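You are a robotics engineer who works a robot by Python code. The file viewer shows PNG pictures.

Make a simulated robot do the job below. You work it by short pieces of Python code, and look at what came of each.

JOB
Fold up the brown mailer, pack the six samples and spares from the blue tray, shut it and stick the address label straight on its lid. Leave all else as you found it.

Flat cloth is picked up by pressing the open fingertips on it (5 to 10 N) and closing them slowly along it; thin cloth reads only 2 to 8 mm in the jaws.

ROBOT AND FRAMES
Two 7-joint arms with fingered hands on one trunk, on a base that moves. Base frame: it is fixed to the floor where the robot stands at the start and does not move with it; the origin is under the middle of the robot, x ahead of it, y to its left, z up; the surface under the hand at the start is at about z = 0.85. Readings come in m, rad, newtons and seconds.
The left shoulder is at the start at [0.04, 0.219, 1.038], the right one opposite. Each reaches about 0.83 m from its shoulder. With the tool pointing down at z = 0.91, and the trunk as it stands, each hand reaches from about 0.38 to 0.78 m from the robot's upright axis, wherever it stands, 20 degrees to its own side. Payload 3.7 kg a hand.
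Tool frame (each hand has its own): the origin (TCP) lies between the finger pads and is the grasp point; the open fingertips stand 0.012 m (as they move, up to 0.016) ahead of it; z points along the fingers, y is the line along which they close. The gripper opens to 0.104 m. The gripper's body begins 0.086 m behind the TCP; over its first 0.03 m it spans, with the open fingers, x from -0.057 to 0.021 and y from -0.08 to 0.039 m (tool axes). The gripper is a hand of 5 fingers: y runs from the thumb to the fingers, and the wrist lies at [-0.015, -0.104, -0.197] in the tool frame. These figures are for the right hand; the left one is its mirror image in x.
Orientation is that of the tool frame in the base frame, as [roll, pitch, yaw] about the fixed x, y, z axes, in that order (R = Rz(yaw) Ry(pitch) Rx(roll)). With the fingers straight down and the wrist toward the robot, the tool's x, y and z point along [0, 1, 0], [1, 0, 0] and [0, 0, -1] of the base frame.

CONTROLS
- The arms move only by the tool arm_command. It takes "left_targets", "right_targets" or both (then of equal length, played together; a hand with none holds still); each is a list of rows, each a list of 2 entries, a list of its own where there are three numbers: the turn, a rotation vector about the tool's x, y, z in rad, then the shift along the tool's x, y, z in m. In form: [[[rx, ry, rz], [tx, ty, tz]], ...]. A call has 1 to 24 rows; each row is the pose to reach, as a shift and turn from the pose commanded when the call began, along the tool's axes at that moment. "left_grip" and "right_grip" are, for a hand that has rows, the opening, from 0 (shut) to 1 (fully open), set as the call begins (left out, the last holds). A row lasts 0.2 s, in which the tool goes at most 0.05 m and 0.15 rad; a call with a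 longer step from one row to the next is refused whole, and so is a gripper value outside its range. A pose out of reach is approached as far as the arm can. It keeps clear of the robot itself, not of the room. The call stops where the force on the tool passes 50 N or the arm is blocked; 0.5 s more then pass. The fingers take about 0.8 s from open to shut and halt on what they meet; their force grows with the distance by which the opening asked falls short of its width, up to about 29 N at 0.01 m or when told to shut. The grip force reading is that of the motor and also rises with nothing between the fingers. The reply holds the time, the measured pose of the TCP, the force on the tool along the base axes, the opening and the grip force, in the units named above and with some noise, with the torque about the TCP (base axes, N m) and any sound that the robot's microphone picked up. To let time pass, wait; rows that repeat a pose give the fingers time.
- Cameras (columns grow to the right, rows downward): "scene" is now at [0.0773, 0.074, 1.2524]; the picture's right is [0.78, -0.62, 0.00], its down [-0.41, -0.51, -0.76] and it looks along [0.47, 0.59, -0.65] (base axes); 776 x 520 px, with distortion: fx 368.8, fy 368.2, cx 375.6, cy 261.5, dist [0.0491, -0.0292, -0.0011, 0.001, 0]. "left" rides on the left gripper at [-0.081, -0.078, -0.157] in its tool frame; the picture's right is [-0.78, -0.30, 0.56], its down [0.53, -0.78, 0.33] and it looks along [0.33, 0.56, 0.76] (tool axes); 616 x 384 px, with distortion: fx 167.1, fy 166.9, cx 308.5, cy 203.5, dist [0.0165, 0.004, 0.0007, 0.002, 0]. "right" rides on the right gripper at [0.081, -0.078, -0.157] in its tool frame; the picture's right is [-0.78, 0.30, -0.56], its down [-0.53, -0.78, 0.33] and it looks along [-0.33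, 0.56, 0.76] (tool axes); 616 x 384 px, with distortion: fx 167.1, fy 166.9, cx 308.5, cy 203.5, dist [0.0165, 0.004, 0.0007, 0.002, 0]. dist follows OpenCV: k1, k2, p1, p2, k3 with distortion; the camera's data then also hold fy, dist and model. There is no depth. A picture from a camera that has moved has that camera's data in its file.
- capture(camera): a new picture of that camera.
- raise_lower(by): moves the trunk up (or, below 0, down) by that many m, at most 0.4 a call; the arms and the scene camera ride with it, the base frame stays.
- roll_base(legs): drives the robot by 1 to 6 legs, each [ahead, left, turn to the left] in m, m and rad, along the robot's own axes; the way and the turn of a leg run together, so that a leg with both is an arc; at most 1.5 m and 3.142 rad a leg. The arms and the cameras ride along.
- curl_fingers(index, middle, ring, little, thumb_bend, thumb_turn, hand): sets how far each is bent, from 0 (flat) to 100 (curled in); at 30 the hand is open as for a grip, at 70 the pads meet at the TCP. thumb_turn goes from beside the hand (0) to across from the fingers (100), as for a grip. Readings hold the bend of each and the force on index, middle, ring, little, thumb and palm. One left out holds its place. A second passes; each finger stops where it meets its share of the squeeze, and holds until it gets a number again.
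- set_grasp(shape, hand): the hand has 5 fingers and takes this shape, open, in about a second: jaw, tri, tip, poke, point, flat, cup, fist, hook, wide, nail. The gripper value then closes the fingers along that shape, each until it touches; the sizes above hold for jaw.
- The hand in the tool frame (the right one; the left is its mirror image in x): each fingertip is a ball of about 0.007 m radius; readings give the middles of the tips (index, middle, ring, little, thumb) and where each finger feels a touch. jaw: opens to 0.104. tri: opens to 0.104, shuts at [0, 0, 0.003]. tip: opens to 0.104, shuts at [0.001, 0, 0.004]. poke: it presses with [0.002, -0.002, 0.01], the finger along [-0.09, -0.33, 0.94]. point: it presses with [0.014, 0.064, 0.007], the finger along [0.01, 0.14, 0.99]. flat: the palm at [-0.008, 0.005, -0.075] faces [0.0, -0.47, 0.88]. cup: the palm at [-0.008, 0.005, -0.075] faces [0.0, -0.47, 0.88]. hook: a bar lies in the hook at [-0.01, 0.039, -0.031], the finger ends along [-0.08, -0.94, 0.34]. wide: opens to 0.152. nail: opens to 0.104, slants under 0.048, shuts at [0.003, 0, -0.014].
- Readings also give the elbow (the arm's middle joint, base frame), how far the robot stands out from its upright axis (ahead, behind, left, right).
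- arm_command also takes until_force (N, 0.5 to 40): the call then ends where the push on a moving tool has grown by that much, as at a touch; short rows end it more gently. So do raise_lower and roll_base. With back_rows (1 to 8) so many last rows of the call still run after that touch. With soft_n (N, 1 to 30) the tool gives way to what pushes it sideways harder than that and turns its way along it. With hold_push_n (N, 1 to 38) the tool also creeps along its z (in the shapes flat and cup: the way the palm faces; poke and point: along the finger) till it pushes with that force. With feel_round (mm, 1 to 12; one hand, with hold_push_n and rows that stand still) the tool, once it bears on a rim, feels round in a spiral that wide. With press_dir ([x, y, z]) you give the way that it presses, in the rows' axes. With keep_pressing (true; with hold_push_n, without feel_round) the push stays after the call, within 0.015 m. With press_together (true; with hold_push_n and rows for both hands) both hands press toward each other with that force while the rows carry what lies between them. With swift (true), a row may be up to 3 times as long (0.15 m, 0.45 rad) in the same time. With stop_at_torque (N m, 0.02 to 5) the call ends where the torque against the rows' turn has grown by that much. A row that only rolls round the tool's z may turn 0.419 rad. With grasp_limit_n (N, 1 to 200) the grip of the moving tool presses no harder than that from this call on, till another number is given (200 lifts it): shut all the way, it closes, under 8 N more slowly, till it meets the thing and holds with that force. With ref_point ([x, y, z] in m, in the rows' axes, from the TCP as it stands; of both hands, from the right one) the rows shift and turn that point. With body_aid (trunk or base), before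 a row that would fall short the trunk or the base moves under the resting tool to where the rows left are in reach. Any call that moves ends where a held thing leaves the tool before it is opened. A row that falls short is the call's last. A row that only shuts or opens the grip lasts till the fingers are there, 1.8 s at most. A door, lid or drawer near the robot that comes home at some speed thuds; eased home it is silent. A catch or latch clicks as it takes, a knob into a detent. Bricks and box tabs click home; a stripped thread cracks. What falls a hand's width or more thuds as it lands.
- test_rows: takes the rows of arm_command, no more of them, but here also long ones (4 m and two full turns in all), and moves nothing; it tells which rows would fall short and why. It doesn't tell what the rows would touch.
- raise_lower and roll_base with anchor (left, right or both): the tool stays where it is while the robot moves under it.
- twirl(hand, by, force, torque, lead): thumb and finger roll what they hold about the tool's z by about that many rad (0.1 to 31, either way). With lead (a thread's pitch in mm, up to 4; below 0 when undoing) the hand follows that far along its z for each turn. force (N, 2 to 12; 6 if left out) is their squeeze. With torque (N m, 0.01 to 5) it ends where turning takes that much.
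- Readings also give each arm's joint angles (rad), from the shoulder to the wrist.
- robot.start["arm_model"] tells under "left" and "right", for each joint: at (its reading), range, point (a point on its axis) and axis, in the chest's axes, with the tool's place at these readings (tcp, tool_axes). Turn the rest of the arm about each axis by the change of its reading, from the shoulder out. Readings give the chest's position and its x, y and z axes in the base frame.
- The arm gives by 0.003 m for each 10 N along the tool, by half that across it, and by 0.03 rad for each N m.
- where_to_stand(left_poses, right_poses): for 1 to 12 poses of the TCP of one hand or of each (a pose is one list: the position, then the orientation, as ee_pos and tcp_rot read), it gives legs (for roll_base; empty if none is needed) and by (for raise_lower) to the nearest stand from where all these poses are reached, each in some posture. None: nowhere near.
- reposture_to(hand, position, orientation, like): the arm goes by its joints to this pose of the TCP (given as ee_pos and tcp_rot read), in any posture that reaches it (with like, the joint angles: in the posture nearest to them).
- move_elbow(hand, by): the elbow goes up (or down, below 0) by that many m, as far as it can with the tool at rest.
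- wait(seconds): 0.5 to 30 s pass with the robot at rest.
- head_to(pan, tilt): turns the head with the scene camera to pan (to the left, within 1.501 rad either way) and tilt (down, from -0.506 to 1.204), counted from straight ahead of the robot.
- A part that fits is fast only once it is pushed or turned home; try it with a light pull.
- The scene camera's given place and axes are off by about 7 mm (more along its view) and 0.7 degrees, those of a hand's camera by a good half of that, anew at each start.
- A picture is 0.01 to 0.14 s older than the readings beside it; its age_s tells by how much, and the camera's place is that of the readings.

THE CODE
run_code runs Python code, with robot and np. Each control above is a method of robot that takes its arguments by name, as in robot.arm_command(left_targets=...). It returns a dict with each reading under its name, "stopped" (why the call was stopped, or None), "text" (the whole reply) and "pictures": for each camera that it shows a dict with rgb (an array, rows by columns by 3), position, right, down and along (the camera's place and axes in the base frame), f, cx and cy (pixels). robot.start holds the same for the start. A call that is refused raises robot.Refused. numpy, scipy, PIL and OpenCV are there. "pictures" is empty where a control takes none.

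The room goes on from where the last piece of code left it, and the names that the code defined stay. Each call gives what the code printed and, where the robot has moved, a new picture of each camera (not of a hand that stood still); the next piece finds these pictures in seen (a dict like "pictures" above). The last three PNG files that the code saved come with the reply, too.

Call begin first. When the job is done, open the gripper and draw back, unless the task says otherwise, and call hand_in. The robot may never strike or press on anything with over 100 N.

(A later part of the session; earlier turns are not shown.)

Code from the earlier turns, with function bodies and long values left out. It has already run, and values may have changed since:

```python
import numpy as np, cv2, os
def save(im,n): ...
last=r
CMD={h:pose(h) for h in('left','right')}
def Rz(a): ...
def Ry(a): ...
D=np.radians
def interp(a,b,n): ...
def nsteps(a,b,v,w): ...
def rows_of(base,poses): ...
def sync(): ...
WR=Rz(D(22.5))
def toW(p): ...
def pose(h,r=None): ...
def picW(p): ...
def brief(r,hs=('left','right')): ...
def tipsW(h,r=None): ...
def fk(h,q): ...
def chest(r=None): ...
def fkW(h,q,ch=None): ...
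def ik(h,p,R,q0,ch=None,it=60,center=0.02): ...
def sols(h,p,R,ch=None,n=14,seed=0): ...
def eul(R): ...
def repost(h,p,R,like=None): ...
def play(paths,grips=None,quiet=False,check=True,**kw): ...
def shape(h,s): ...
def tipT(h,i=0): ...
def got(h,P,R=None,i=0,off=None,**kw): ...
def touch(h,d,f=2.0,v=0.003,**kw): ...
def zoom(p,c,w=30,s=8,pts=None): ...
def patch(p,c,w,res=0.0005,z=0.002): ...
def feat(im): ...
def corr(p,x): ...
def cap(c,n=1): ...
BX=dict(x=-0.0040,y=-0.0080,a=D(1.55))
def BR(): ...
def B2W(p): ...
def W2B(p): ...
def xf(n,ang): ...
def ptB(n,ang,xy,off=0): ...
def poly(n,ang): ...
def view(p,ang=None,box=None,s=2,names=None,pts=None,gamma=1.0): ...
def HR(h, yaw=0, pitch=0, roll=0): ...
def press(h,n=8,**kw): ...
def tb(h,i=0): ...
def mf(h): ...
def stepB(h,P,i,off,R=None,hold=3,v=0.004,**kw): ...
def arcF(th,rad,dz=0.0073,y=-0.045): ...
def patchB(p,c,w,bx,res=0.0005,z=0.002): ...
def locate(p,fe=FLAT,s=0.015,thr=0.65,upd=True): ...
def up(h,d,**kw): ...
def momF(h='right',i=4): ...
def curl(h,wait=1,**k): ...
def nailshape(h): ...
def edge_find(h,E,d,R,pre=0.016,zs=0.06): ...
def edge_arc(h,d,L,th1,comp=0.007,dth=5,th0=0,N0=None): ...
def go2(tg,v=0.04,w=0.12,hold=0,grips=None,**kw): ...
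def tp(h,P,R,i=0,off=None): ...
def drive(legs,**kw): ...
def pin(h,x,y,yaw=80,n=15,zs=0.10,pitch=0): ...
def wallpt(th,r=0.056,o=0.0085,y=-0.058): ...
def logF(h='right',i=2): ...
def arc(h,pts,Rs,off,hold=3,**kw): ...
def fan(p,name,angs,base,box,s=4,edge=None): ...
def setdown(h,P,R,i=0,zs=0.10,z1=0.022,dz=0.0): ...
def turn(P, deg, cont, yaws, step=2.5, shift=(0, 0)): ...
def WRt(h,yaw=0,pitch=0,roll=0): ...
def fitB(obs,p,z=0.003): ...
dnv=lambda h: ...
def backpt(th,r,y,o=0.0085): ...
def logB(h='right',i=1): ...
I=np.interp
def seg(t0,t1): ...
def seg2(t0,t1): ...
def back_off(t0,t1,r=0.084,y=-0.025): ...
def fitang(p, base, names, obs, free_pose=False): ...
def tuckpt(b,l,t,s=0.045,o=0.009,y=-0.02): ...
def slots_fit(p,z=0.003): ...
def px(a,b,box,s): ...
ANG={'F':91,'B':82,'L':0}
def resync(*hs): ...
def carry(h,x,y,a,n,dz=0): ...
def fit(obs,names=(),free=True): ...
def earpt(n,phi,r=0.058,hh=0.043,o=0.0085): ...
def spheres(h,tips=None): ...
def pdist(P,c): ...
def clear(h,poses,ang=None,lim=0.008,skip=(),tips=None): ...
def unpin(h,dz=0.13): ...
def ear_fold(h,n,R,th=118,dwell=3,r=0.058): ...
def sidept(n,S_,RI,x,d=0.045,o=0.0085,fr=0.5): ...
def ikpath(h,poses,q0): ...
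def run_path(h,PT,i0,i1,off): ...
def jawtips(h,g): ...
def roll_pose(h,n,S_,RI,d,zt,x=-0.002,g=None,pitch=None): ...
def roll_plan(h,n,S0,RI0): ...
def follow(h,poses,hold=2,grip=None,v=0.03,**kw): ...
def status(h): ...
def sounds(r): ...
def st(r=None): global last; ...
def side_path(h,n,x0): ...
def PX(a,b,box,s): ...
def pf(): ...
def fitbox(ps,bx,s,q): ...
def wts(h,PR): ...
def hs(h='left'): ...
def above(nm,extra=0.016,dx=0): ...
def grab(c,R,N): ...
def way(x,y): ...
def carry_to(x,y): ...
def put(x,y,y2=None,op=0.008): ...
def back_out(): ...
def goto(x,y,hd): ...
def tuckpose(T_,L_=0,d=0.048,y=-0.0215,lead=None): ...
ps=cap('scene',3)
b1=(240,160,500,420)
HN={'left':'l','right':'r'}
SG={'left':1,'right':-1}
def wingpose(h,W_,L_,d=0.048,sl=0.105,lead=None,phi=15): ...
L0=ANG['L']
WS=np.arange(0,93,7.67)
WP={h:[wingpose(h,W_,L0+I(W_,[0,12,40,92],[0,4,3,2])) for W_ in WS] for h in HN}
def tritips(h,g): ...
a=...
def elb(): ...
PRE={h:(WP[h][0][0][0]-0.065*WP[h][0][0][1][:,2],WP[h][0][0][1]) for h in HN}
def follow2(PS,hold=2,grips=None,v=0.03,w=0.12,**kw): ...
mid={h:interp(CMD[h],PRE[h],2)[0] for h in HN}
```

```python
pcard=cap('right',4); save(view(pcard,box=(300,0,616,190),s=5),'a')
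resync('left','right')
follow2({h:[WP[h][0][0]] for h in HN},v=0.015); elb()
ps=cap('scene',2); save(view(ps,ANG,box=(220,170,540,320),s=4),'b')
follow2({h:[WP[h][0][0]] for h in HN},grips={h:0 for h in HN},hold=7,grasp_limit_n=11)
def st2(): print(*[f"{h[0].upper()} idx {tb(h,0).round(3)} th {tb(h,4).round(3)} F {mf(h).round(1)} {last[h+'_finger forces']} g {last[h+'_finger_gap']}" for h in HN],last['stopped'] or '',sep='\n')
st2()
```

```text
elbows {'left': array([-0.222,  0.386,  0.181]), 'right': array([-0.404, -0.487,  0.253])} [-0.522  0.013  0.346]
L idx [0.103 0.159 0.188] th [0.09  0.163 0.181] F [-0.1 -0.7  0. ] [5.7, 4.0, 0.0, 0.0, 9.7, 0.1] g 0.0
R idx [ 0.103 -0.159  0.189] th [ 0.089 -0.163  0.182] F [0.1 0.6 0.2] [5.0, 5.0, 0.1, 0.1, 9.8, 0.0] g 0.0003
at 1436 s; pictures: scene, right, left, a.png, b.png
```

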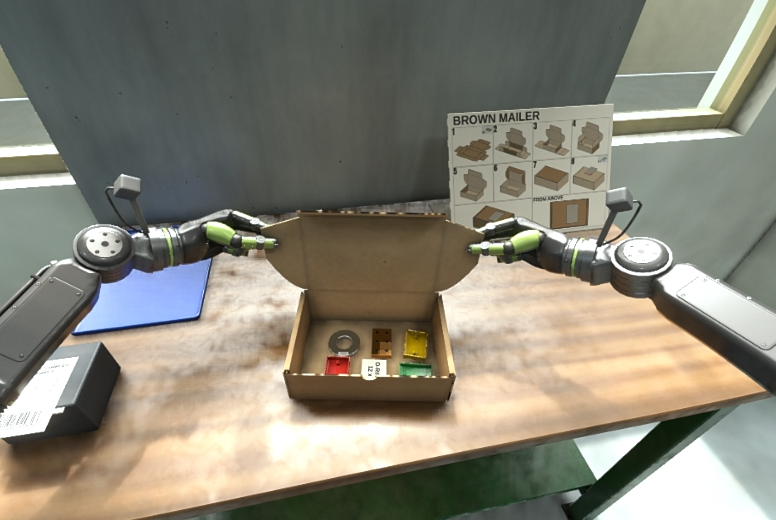

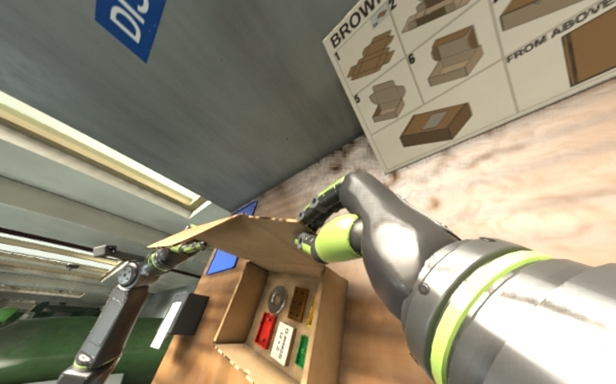

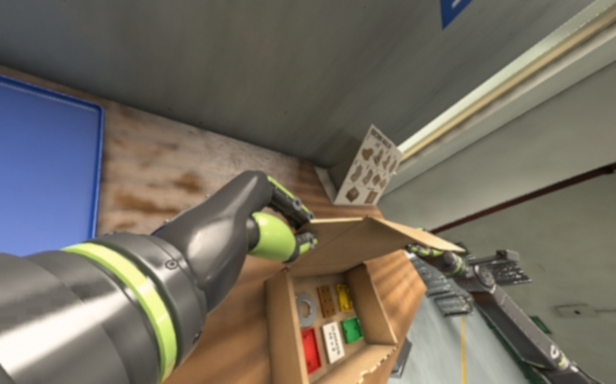

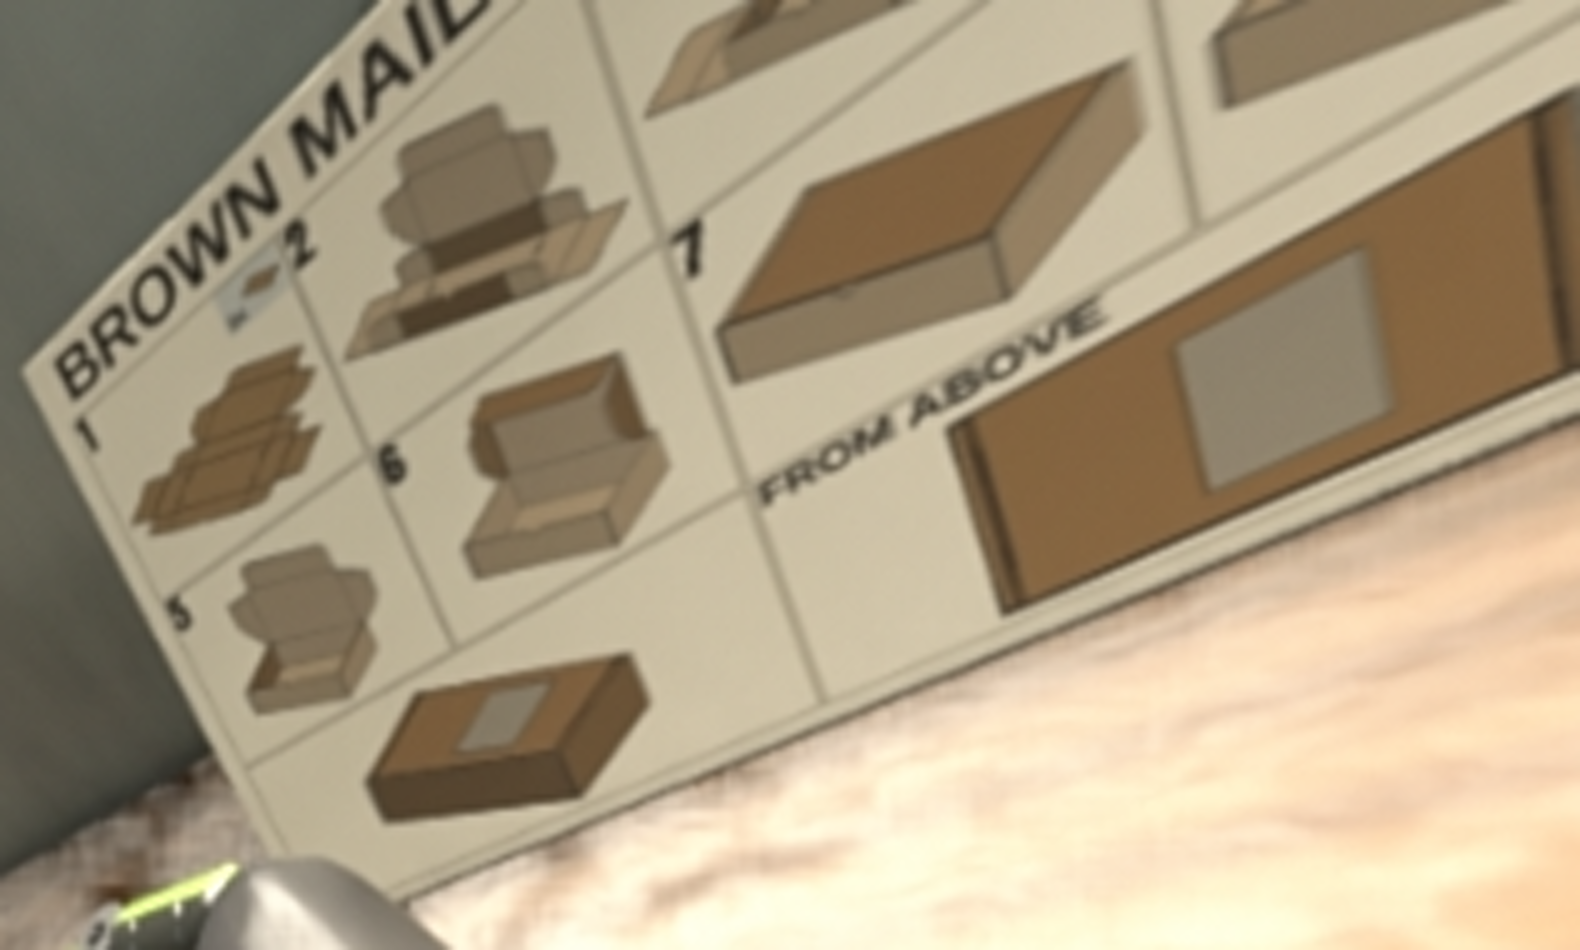

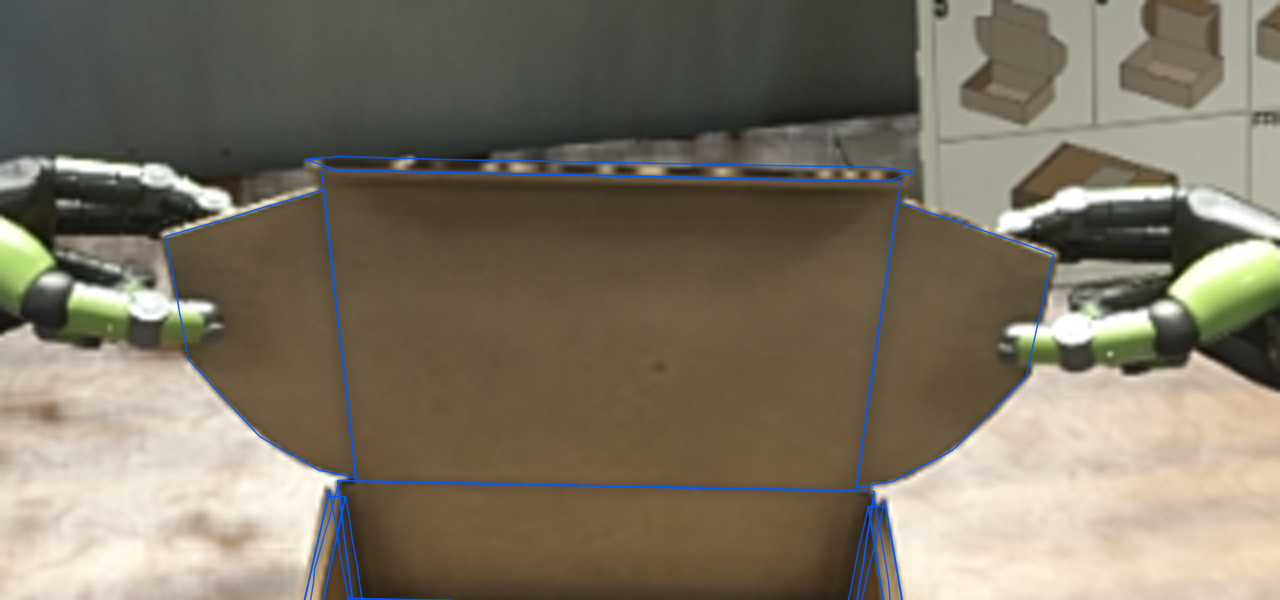

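```python
for k in (2,4,6):
    follow2({h:[q[0] for q in WP[h][k-1:k+1]] for h in HN},w=0.08); st2()
elb()
ps=cap('scene',2); save(view(ps,WP['left'][6][1],box=(220,170,540,420),s=4),'b')
```

```text
L idx [0.085 0.16  0.19 ] th [0.073 0.159 0.182] F [0.5 2.9 0.2] [6.4, 5.5, 0.0, 0.0, 10.8, 0.1] g 0.0
R idx [ 0.082 -0.162  0.189] th [ 0.069 -0.16   0.181] F [-0.1 -3.  -0.6] [5.1, 6.5, 0.0, 0.1, 11.2, 0.1] g 0.0003

L idx [0.073 0.159 0.19 ] th [0.061 0.155 0.183] F [ 0.5  6.  -1. ] [7.1, 6.3, 0.0, 0.0, 10.9, 0.1] g 0.0
R idx [ 0.073 -0.161  0.191] th [ 0.06  -0.158  0.182] F [ 0.  -6.7 -1.4] [6.1, 7.2, 0.1, 0.0, 11.3, 0.1] g 0.0003

Traceback (most recent call last):
  File "code161", line 2, in <module>
    follow2({h:[q[0] for q in WP[h][k-1:k+1]] for h in HN},w=0.08); st2()
    ~~~~~~~^^^^^^^^^^^^^^^^^^^^^^^^^^^^^^^^^^^^^^^^^^^^^^^^^^^^^^^
  File "code159", line 11, in follow2
    return play({h:o+[o[-1]]*hold for h,o in out.items()},grips,quiet=True,**kw)
  File "code12", line 14, in play
    if 'fall short' in t: raise RuntimeError(t)
                          ^^^^^^^^^^^^^^^^^^^^^
RuntimeError: right hand would fall short: row 4, 5, 6 (row 4: joint 3, 5 at its end (1 is at the shoulder); short by 0.004 m and 0.07 rad; another posture of the arm reaches the last pose; with body_aid the robot looks for a place from which the rows are in reach)
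left fingertips at the last pose, as now bent (base frame): [[0.516, 0.406, 1.041], [0.513, 0.41, 1.025], [0.449, 0.444, 1.029], [0.442, 0.448, 1.019], [0.506, 0.398, 1.033]]
right fingertips at the last pose, as now bent (base frame): [[0.569, 0.112, 1.041], [0.566, 0.108, 1.024], [0.518, 0.055, 1.029], [0.511, 0.048, 1.019], [0.556, 0.115, 1.033]]
at 1439 s; pictures: scene, right, left
```

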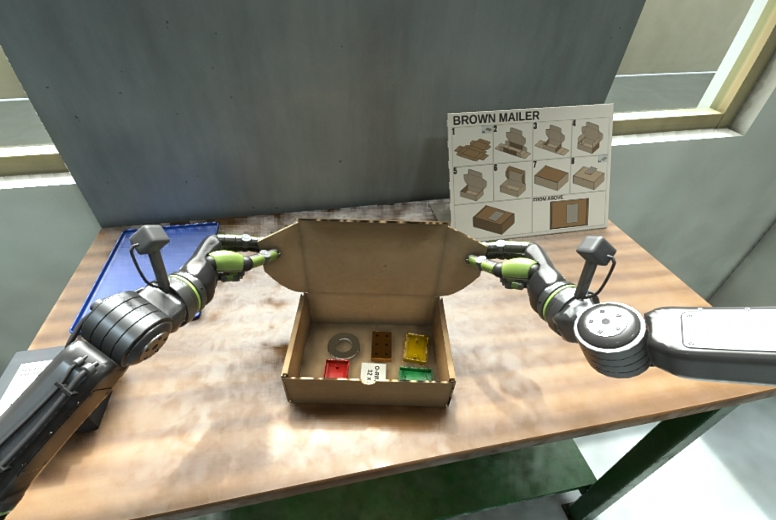

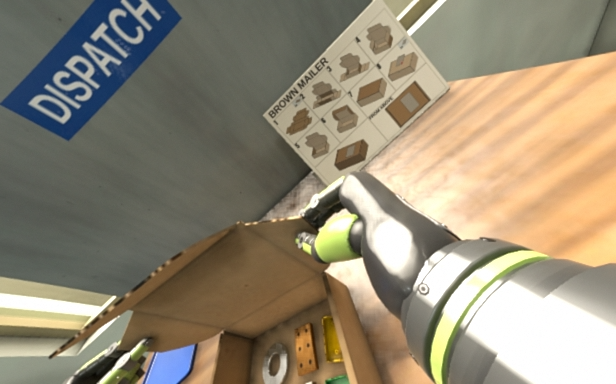

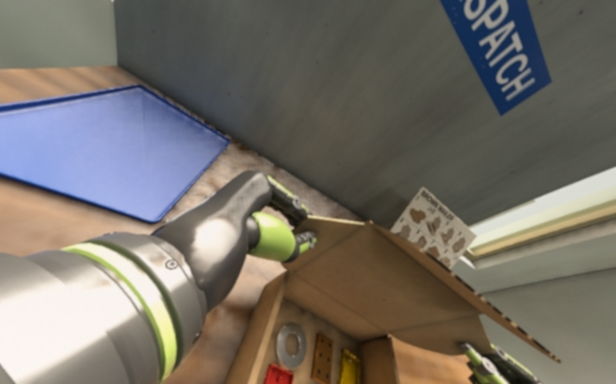

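```python
print(last['left_joint angles'],last['right_joint angles']); elb()
r=st(robot.move_elbow(hand='right',by=-0.12)); print(r['text'].split('\nt:')[0][:300] if not r['text'].startswith('t:') else ''); print(last['right_joint angles']); elb(); st2()
t=robot.test_rows(**{h+'_targets':rows_of(CMD[h],[q[0] for q in WP[h][5:]]) for h in HN})['text']; print(t[:600])
```

```text
[0.377, 0.702, -0.403, 2.026, 0.389, -0.73, 1.862] [1.829, 0.977, -2.318, 2.037, 2.763, 0.71, 0.394]
elbows {'left': array([-0.295,  0.394,  0.12 ]), 'right': array([-0.402, -0.496,  0.38 ])} [-0.522  0.013  0.345]
  !! 1440.3 {'right hand out of reach, approached as far as the arm can': 'row 1'}

[1.639, 1.049, -2.065, 2.035, 2.852, 0.665, 0.192]
elbows {'left': array([-0.293,  0.395,  0.123]), 'right': array([-0.417, -0.504,  0.344])} [-0.521  0.012  0.344]
L idx [0.075 0.159 0.191] th [0.063 0.155 0.183] F [0.2 5.6 0.1] [7.2, 6.0, 0.0, 0.1, 10.6, 0.0] g 0.0
R idx [ 0.074 -0.162  0.19 ] th [ 0.06  -0.157  0.182] F [ 1.4 -5.6 -1. ] [6.3, 7.0, 0.0, 0.0, 11.2, 0.0] g 0.0003

right hand would fall short: row 2, 3, 4, 5, 6, 7, 8 (row 2: joint 3, 5 at its end (1 is at the shoulder); short by 0.005 m and 0.07 rad; another posture of the arm reaches the last pose; with body_aid the robot looks for a place from which the rows are in reach)
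left fingertips at the last pose, as now bent (base frame): [[0.51, 0.372, 1.042], [0.505, 0.374, 1.026], [0.433, 0.376, 1.032], [0.424, 0.376, 1.022], [0.505, 0.361, 1.035]]
right fingertips at the last pose, as now bent (base frame): [[0.55, 0.142, 1.042], [0.545, 0.138, 1.025], [0.479, 0.112, 1.032], [0.47, 0.109, 1.023], [0.54, 0.
at 1440 s; pictures: scene
```

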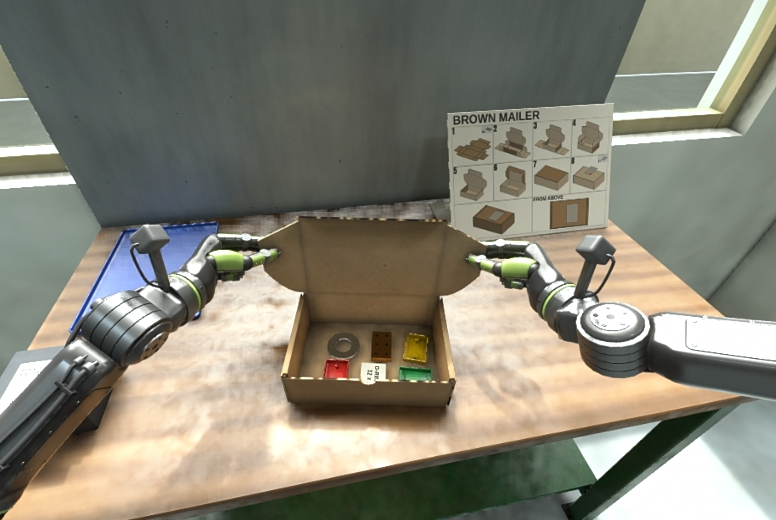

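```python
follow2({h:[q[0] for q in WP[h][3::-1]] for h in HN},w=0.08); st2()
print(last['left_joint angles'],last['right_joint angles']); elb()
r=st(robot.move_elbow(hand='right',by=float(0.18-toW(last['right_elbow'])[2]))); print(last['right_joint angles']); elb(); st2()
t=robot.test_rows(**{h+'_targets':rows_of(CMD[h],[q[0] for q in WP[h][1:]]) for h in HN})['text']; print(t[:300])
```

```text
L idx [0.102 0.16  0.188] th [0.088 0.163 0.183] F [-0.7 -0.5  0.9] [5.6, 3.5, 0.0, 0.0, 9.8, 0.0] g 0.0
R idx [ 0.102 -0.158  0.188] th [ 0.087 -0.161  0.182] F [ 0.2  1.1 -2.1] [5.8, 4.2, 0.0, 0.0, 9.7, 0.0] g 0.0003

[0.838, 0.819, -0.752, 1.403, 2.021, -0.702, 0.482] [1.114, 0.951, -1.239, 1.421, 2.494, -0.517, 0.229]
elbows {'left': array([-0.218,  0.401,  0.203]), 'right': array([-0.403, -0.488,  0.261])} [-0.521  0.013  0.343]
[0.744, 0.757, -0.572, 1.417, 1.876, -0.791, 0.539]
elbows {'left': array([-0.219,  0.4  ,  0.204]), 'right': array([-0.405, -0.45 ,  0.182])} [-0.522  0.012  0.343]
L idx [0.103 0.16  0.188] th [0.09  0.163 0.183] F [-0.  -1.7  1.3] [5.7, 3.6, 0.1, 0.0, 9.9, 0.0] g 0.0
R idx [ 0.103 -0.159  0.188] th [ 0.088 -0.162  0.181] F [ 0.   0.7 -1.2] [5.9, 4.4, 0.1, 0.0, 9.8, 0.0] g 0.0003

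every row is in reach
left fingertips at the last pose, as now bent (base frame): [[0.51, 0.371, 1.041], [0.505, 0.372, 1.025], [0.433, 0.376, 1.032], [0.424, 0.376, 1.022], [0.505, 0.359, 1.035]]
right fingertips at the last pose, as now bent (base frame): [[0.549, 0.143, 1.042], [0.544, 0.14, 1.02
at 1444 s; pictures: scene, right, left
```

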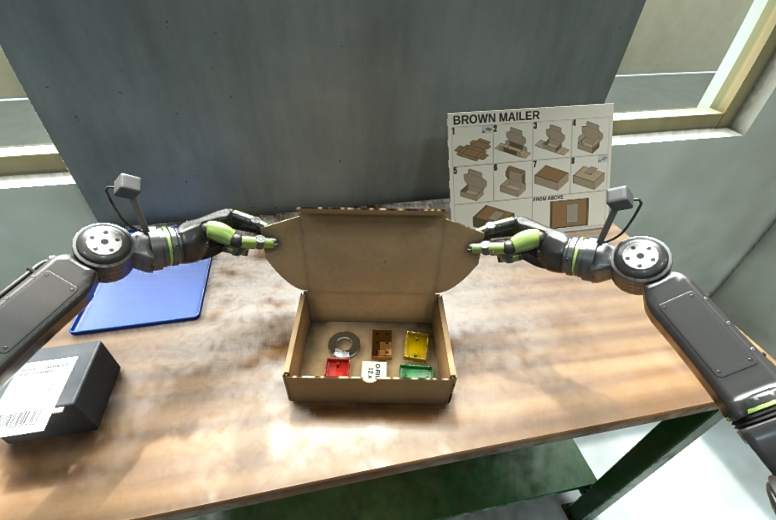

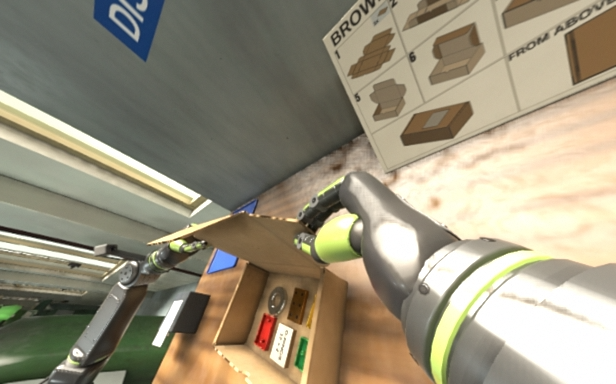

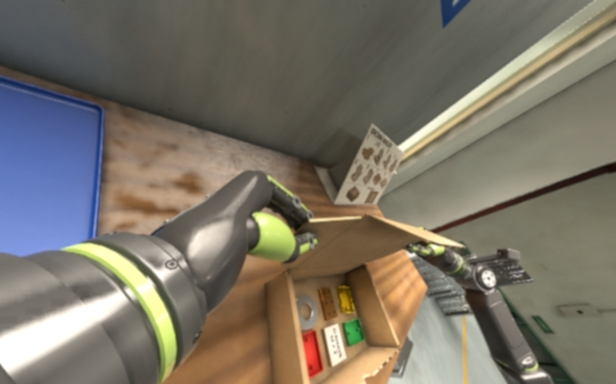

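```python
for k in (2,4,6,8):
    follow2({h:[q[0] for q in WP[h][k-1:k+1]] for h in HN},w=0.08); st2()
elb(); print(last['left_joint angles'],last['right_joint angles'])
ps=cap('scene',2); save(view(ps,WP['left'][8][1],box=(220,170,540,420),s=4),'b')
```

```text
L idx [0.084 0.161 0.19 ] th [0.072 0.159 0.182] F [-0.2  1.9  1.4] [5.6, 4.6, 0.0, 0.0, 9.8, 0.0] g 0.0
R idx [ 0.083 -0.16   0.191] th [ 0.069 -0.159  0.183] F [-0.2 -2.9 -1.8] [5.6, 5.6, 0.0, 0.1, 10.8, 0.0] g 0.0003

L idx [0.073 0.159 0.19 ] th [0.061 0.155 0.183] F [0.7 6.2 0.9] [6.8, 5.7, 0.0, 0.0, 9.9, 0.0] g 0.0
R idx [ 0.073 -0.159  0.192] th [ 0.06  -0.156  0.184] F [-0.3 -6.5 -1.6] [7.0, 5.9, 0.1, 0.0, 10.6, 0.1] g 0.0003

L idx [0.066 0.15  0.191] th [0.053 0.145 0.184] F [ 0.6  5.1 -0. ] [7.4, 5.7, 0.1, 0.0, 9.6, 0.0] g 0.0
R idx [ 0.064 -0.15   0.192] th [ 0.052 -0.145  0.184] F [-0.5 -4.7 -2.3] [7.6, 5.2, 0.0, 0.0, 9.8, 0.0] g 0.0003

L idx [0.057 0.142 0.192] th [0.046 0.134 0.186] F [0.3 4.4 1.4] [8.1, 5.3, 0.0, 0.1, 9.9, 0.0] g 0.0
R idx [ 0.054 -0.142  0.192] th [ 0.044 -0.133  0.185] F [-0.2 -3.9 -1.1] [8.0, 4.6, 0.1, 0.0, 9.4, 0.1] g 0.0003

elbows {'left': array([-0.293,  0.332,  0.086]), 'right': array([-0.451, -0.326,  0.06 ])} [-0.522  0.014  0.344]
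[0.379, 0.494, -0.539, 2.18, -0.197, -1.178, 2.185] [0.281, 0.339, -0.391, 2.194, -0.202, -1.15, 1.988]
at 1450 s; pictures: scene, right, left, b.png
```

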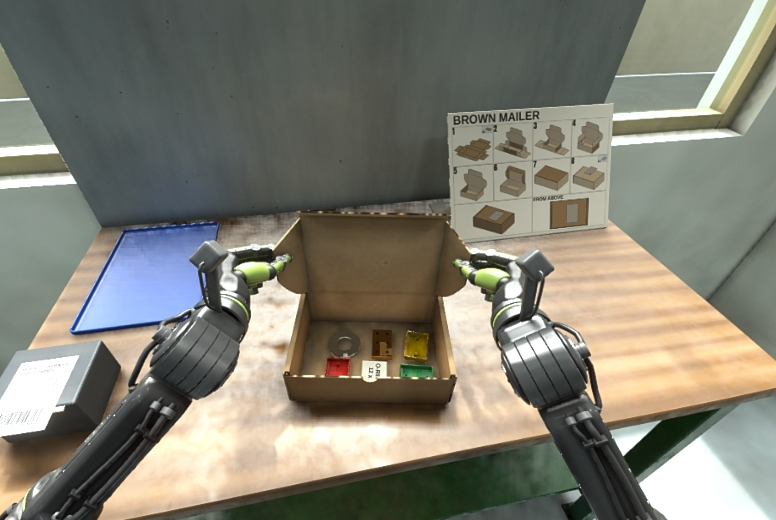

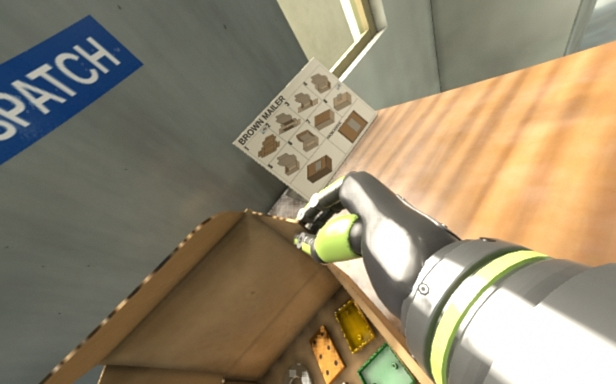

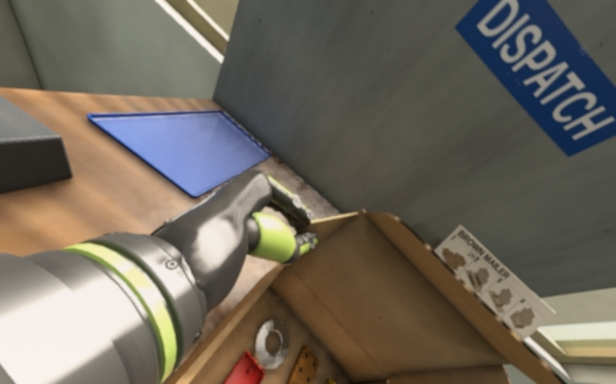

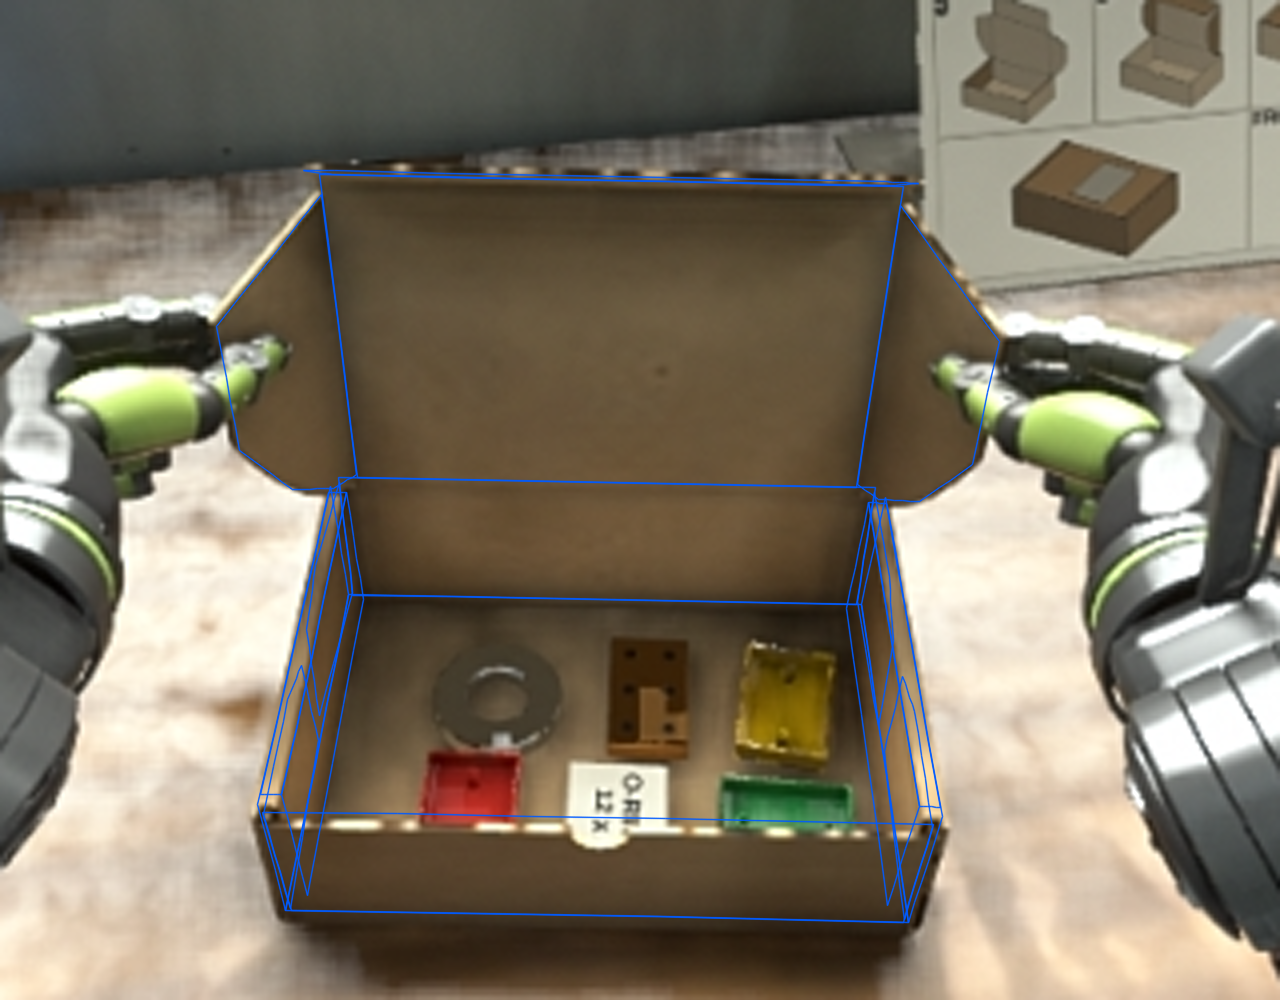

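```python
for k in (10,12):
    follow2({h:[q[0] for q in WP[h][k-1:k+1]] for h in HN},w=0.08); st2(); elb()
ps=cap('scene',2); pl=cap('left',2); pr=cap('right',2)
save(view(ps,WP['left'][12][1],box=(220,170,540,420),s=4),'b')
```

```text
L idx [0.052 0.13  0.194] th [0.043 0.119 0.187] F [0.3 4.3 0.5] [9.3, 4.5, 0.0, 0.0, 9.8, 0.0] g 0.0
R idx [ 0.051 -0.132  0.192] th [ 0.041 -0.122  0.185] F [-0.  -3.3 -0.7] [9.4, 4.1, 0.1, 0.0, 9.9, 0.0] g 0.0003

elbows {'left': array([-0.291,  0.285,  0.071]), 'right': array([-0.439, -0.284,  0.05 ])} [-0.522  0.014  0.344]
L idx [0.052 0.119 0.194] th [0.043 0.105 0.186] F [-0.6  5.9  4.2] [10.3, 5.3, 0.1, 0.0, 10.3, 0.0] g 0.0
R idx [ 0.05  -0.119  0.193] th [ 0.04  -0.106  0.185] F [-0.4 -5.2 -1.7] [10.2, 5.0, 0.0, 0.0, 10.9, 0.0] g 0.0003

elbows {'left': array([-0.293,  0.24 ,  0.066]), 'right': array([-0.406, -0.28 ,  0.062])} [-0.522  0.013  0.344]
at 1452 s; pictures: scene, right, left, b.png
```

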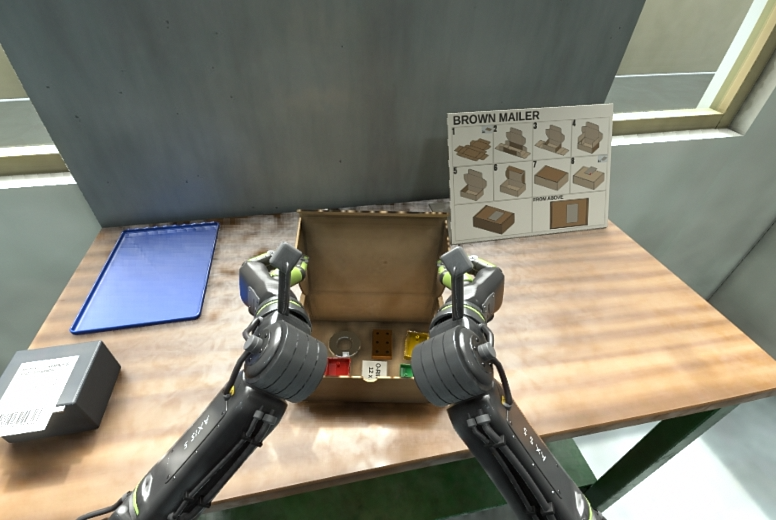

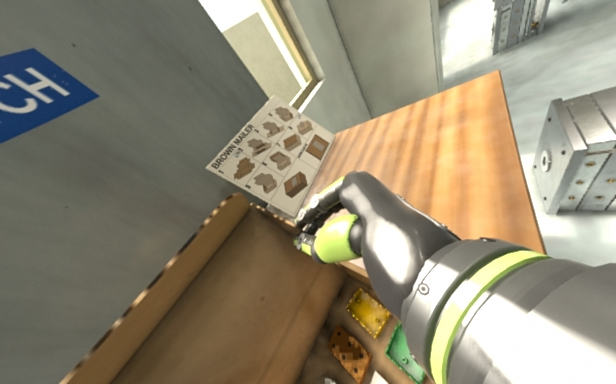

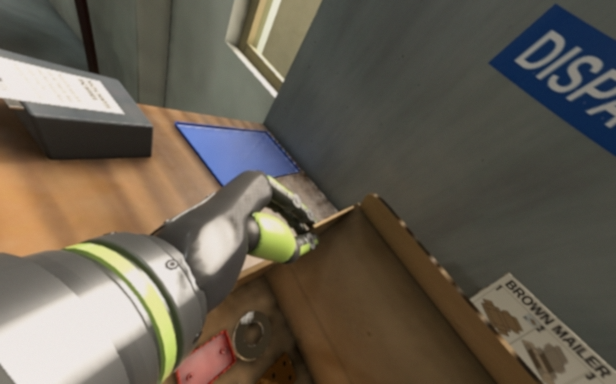

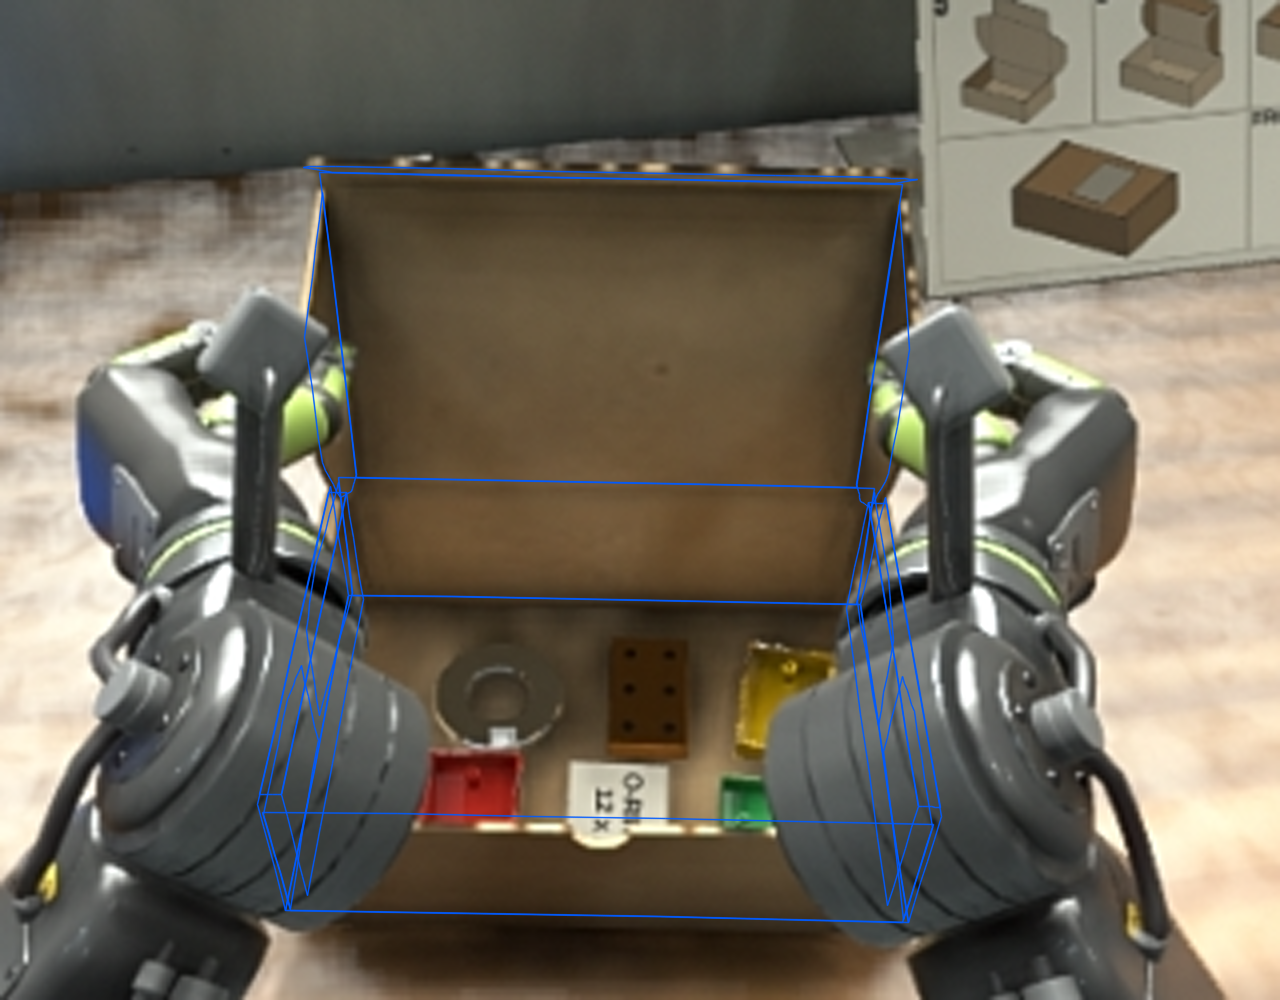

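```python
BX['x']-=0.004*np.cos(BX['a']); BX['y']-=0.004*np.sin(BX['a'])
HG=ptB('B',ANG,(0.157,0)); print('hinge',HG)
S0={h:CMD[h] for h in HN}
def lidpose(h,dl,inw=0.0015,rad=0.002,tilt=6):
    p,R=S0[h]; q=W2B(p)-HG; k=min(1,dl/8)
    q[1]-=SG[h]*inw*k; r_=np.hypot(q[0],q[2]); q[[0,2]]*=(r_-rad*k)/r_
    an=dict(ANG); an.update(Wl=92,Wr=92,L=L0+2+dl)
    return (B2W(HG+Ry(D(-dl))@q),BR()@Ry(D(tilt*dl/45))@BR().T@R),an
DL=np.arange(5,46,5.); LP={h:[lidpose(h,d_) for d_ in DL] for h in HN}
for h in HN:
    clear(h,[q[0] for q in LP[h]],[q[1] for q in LP[h]],lim=0.012,skip=('Wl','Wr'))
print(robot.test_rows(**{h+'_targets':rows_of(CMD[h],[q[0] for q in LP[h]]) for h in HN})['text'][:200])
print([W2B(q[0][0]).round(3) for q in LP['left'][::4]])
for k in (0,1,2):
    follow2({h:[LP[h][k][0]] for h in HN},v=0.006); st2()
ps=cap('scene',2); save(view(ps,LP['left'][k][1],box=(220,170,540,420),s=4),'b')
```

```text
hinge [0.0879 0.     0.0763]
clear left {}
clear right {}
every row is in reach
left fingertips at the last pose, as now bent (base frame): [[0.449, 0.359, 0.98], [0.441, 0.359, 0.964], [0.371, 0.363, 0.978], [0.361, 0.363, 0.969], [0.443, 0.345, 0.974]]
rig
[array([0.039, 0.112, 0.18 ]), array([0.007, 0.112, 0.157]), array([-0.015,  0.112,  0.124])]
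L idx [0.048 0.117 0.19 ] th [0.039 0.104 0.182] F [-0.5  5.7  4.3] [12.0, 4.1, 0.0, 0.1, 10.9, 0.0] g 0.0
R idx [ 0.045 -0.119  0.19 ] th [ 0.035 -0.105  0.182] F [ 0.1 -4.9  0.6] [12.3, 3.8, 0.0, 0.0, 11.0, 0.0] g 0.0003

L idx [0.038 0.117 0.187] th [0.029 0.104 0.178] F [-0.7  5.8  5.9] [12.8, 2.6, 0.0, 0.0, 10.5, 0.0] g 0.0
R idx [ 0.034 -0.118  0.185] th [ 0.025 -0.105  0.177] F [ 0.9 -4.6  2.4] [13.3, 2.6, 0.1, 0.1, 11.1, 0.0] g 0.0003

L idx [0.03  0.117 0.182] th [0.021 0.104 0.174] F [-2.2  5.6  5.2] [13.2, 2.8, 0.0, 0.1, 11.2, 0.0] g 0.0
R idx [ 0.028 -0.118  0.181] th [ 0.018 -0.104  0.173] F [ 1.2 -4.7  4.5] [13.0, 2.6, 0.1, 0.1, 11.0, 0.0] g 0.0003
at 1454 s; pictures: scene, right, left, b.png
```

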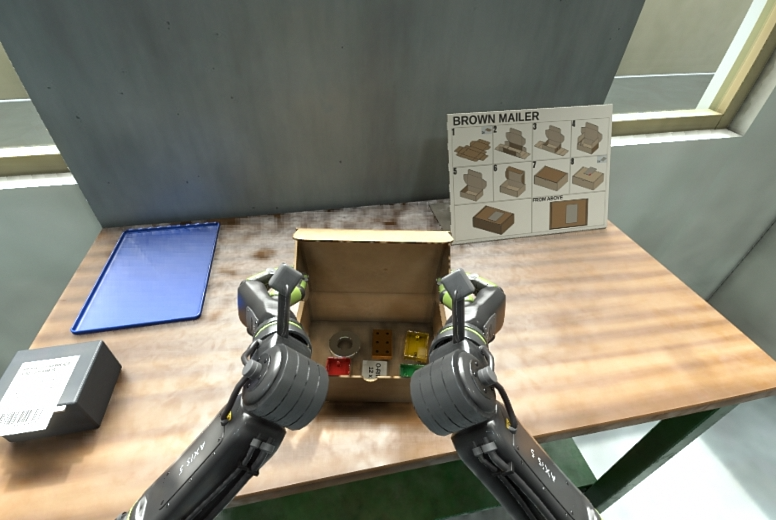

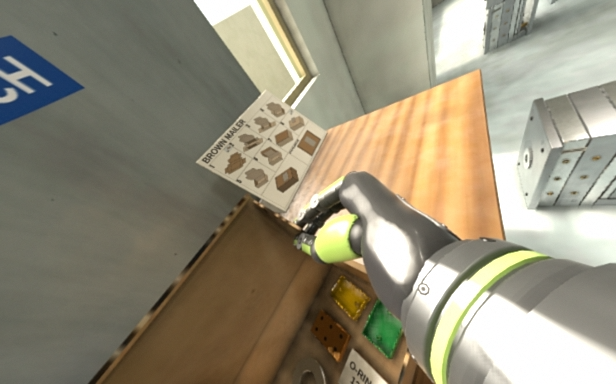

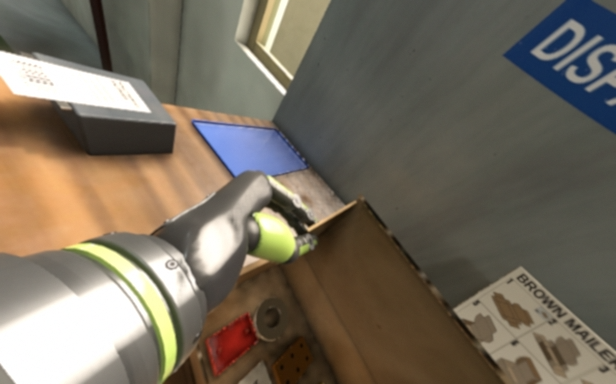

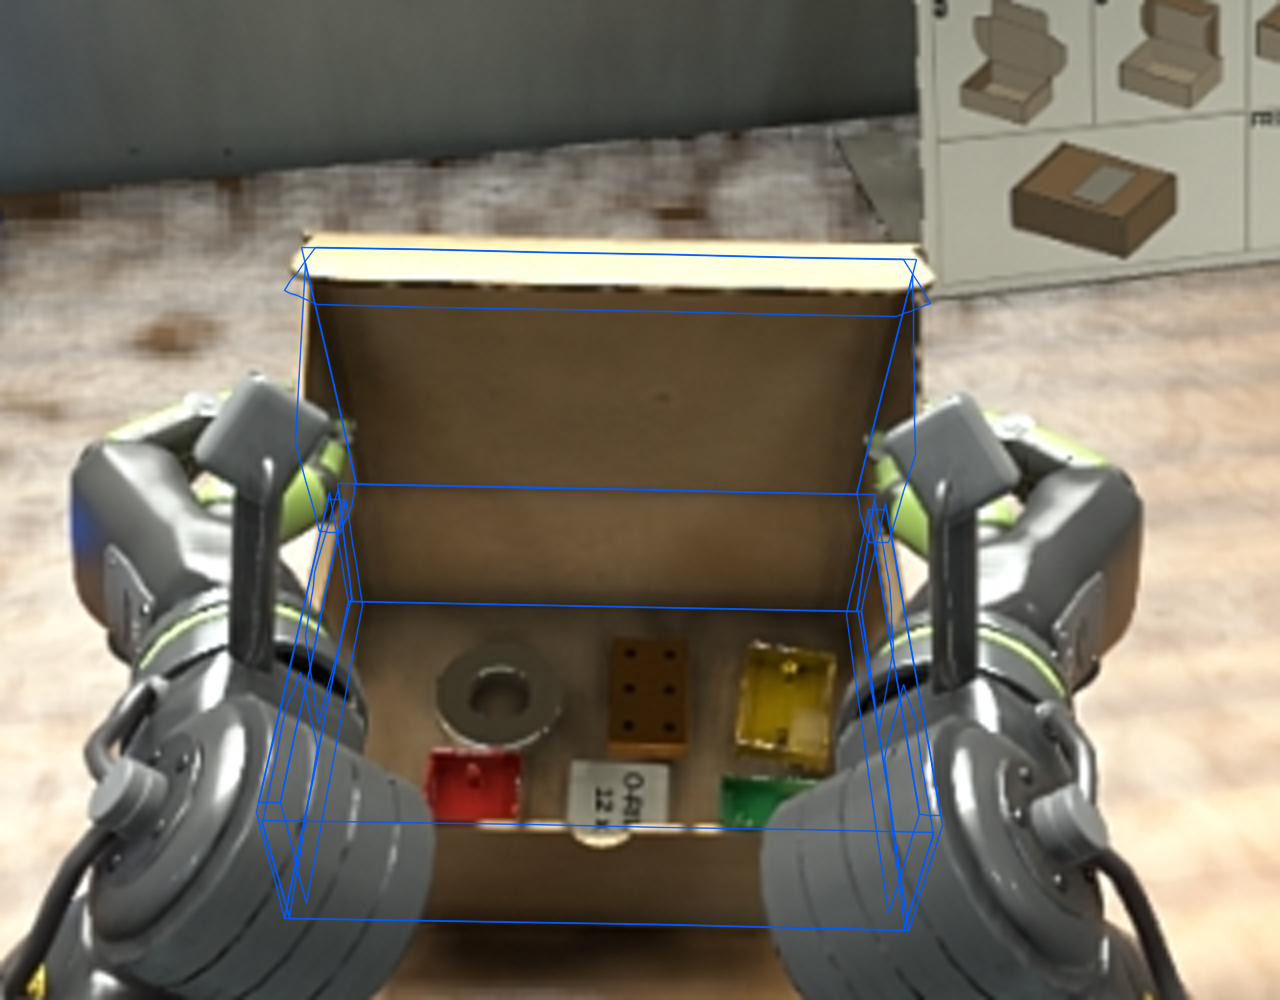

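```python
def hm():
    M=0
    for h in HN:
        q=W2B(pose(h)[0])-HG; F=mf(h); tq=BR().T@WR.T@np.array(last[h+'_wrist_torque']); M+=q[2]*F[0]-q[0]*F[2]+tq[1]
    return round(float(M),2)
print(hm())
for k in (3,4,5,6):
    follow2({h:[LP[h][k][0]] for h in HN},v=0.006,hold=3); st2(); print('M',hm())
    if hm()>1.0: break
ps=cap('scene',2); save(view(ps,LP['left'][k][1],box=(220,170,540,420),s=4),'b')
pl=cap('left',2); pr=cap('right',2)
save(view(pl,None,box=(180,180,400,384),s=5,gamma=0.6),'a'); save(view(pr,None,box=(230,180,450,384),s=5,gamma=0.6),'c')
```

```text
0.16
L idx [0.023 0.118 0.174] th [0.013 0.105 0.167] F [-2.1  5.4  4.8] [12.7, 3.0, 0.0, 0.1, 11.0, 0.1] g 0.0
R idx [ 0.019 -0.119  0.174] th [ 0.01  -0.105  0.166] F [ 1.7 -4.4  3.1] [12.8, 2.5, 0.0, 0.0, 10.9, 0.0] g 0.0003

M 0.25
L idx [0.017 0.119 0.167] th [0.007 0.106 0.16 ] F [-1.6  5.5  5.5] [12.0, 3.3, 0.0, 0.0, 10.8, 0.1] g 0.0
R idx [ 0.011 -0.12   0.166] th [ 0.003 -0.108  0.159] F [-0.4 -4.1  3.6] [11.8, 3.2, 0.0, 0.1, 11.3, 0.0] g 0.0003

M 0.24
L idx [0.01  0.118 0.159] th [-0.     0.105  0.152] F [-2.2  5.7  6. ] [12.9, 2.9, 0.0, 0.0, 10.3, 0.0] g 0.0
R idx [ 0.005 -0.12   0.159] th [-0.003 -0.108  0.153] F [ 0.6 -4.4  2.8] [12.0, 3.0, 0.1, 0.1, 11.6, 0.0] g 0.0003

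M 0.26
L idx [0.003 0.118 0.151] th [-0.008  0.106  0.144] F [-2.4  5.4  4.2] [13.0, 2.5, 0.0, 0.1, 10.0, 0.0] g 0.0
R idx [-0.001 -0.12   0.15 ] th [-0.011 -0.107  0.143] F [ 0.  -4.1  3.3] [11.8, 3.2, 0.0, 0.0, 11.3, 0.0] g 0.0003

M 0.28
at 1459 s; pictures: scene, right, left, b.png, a.png, c.png
```

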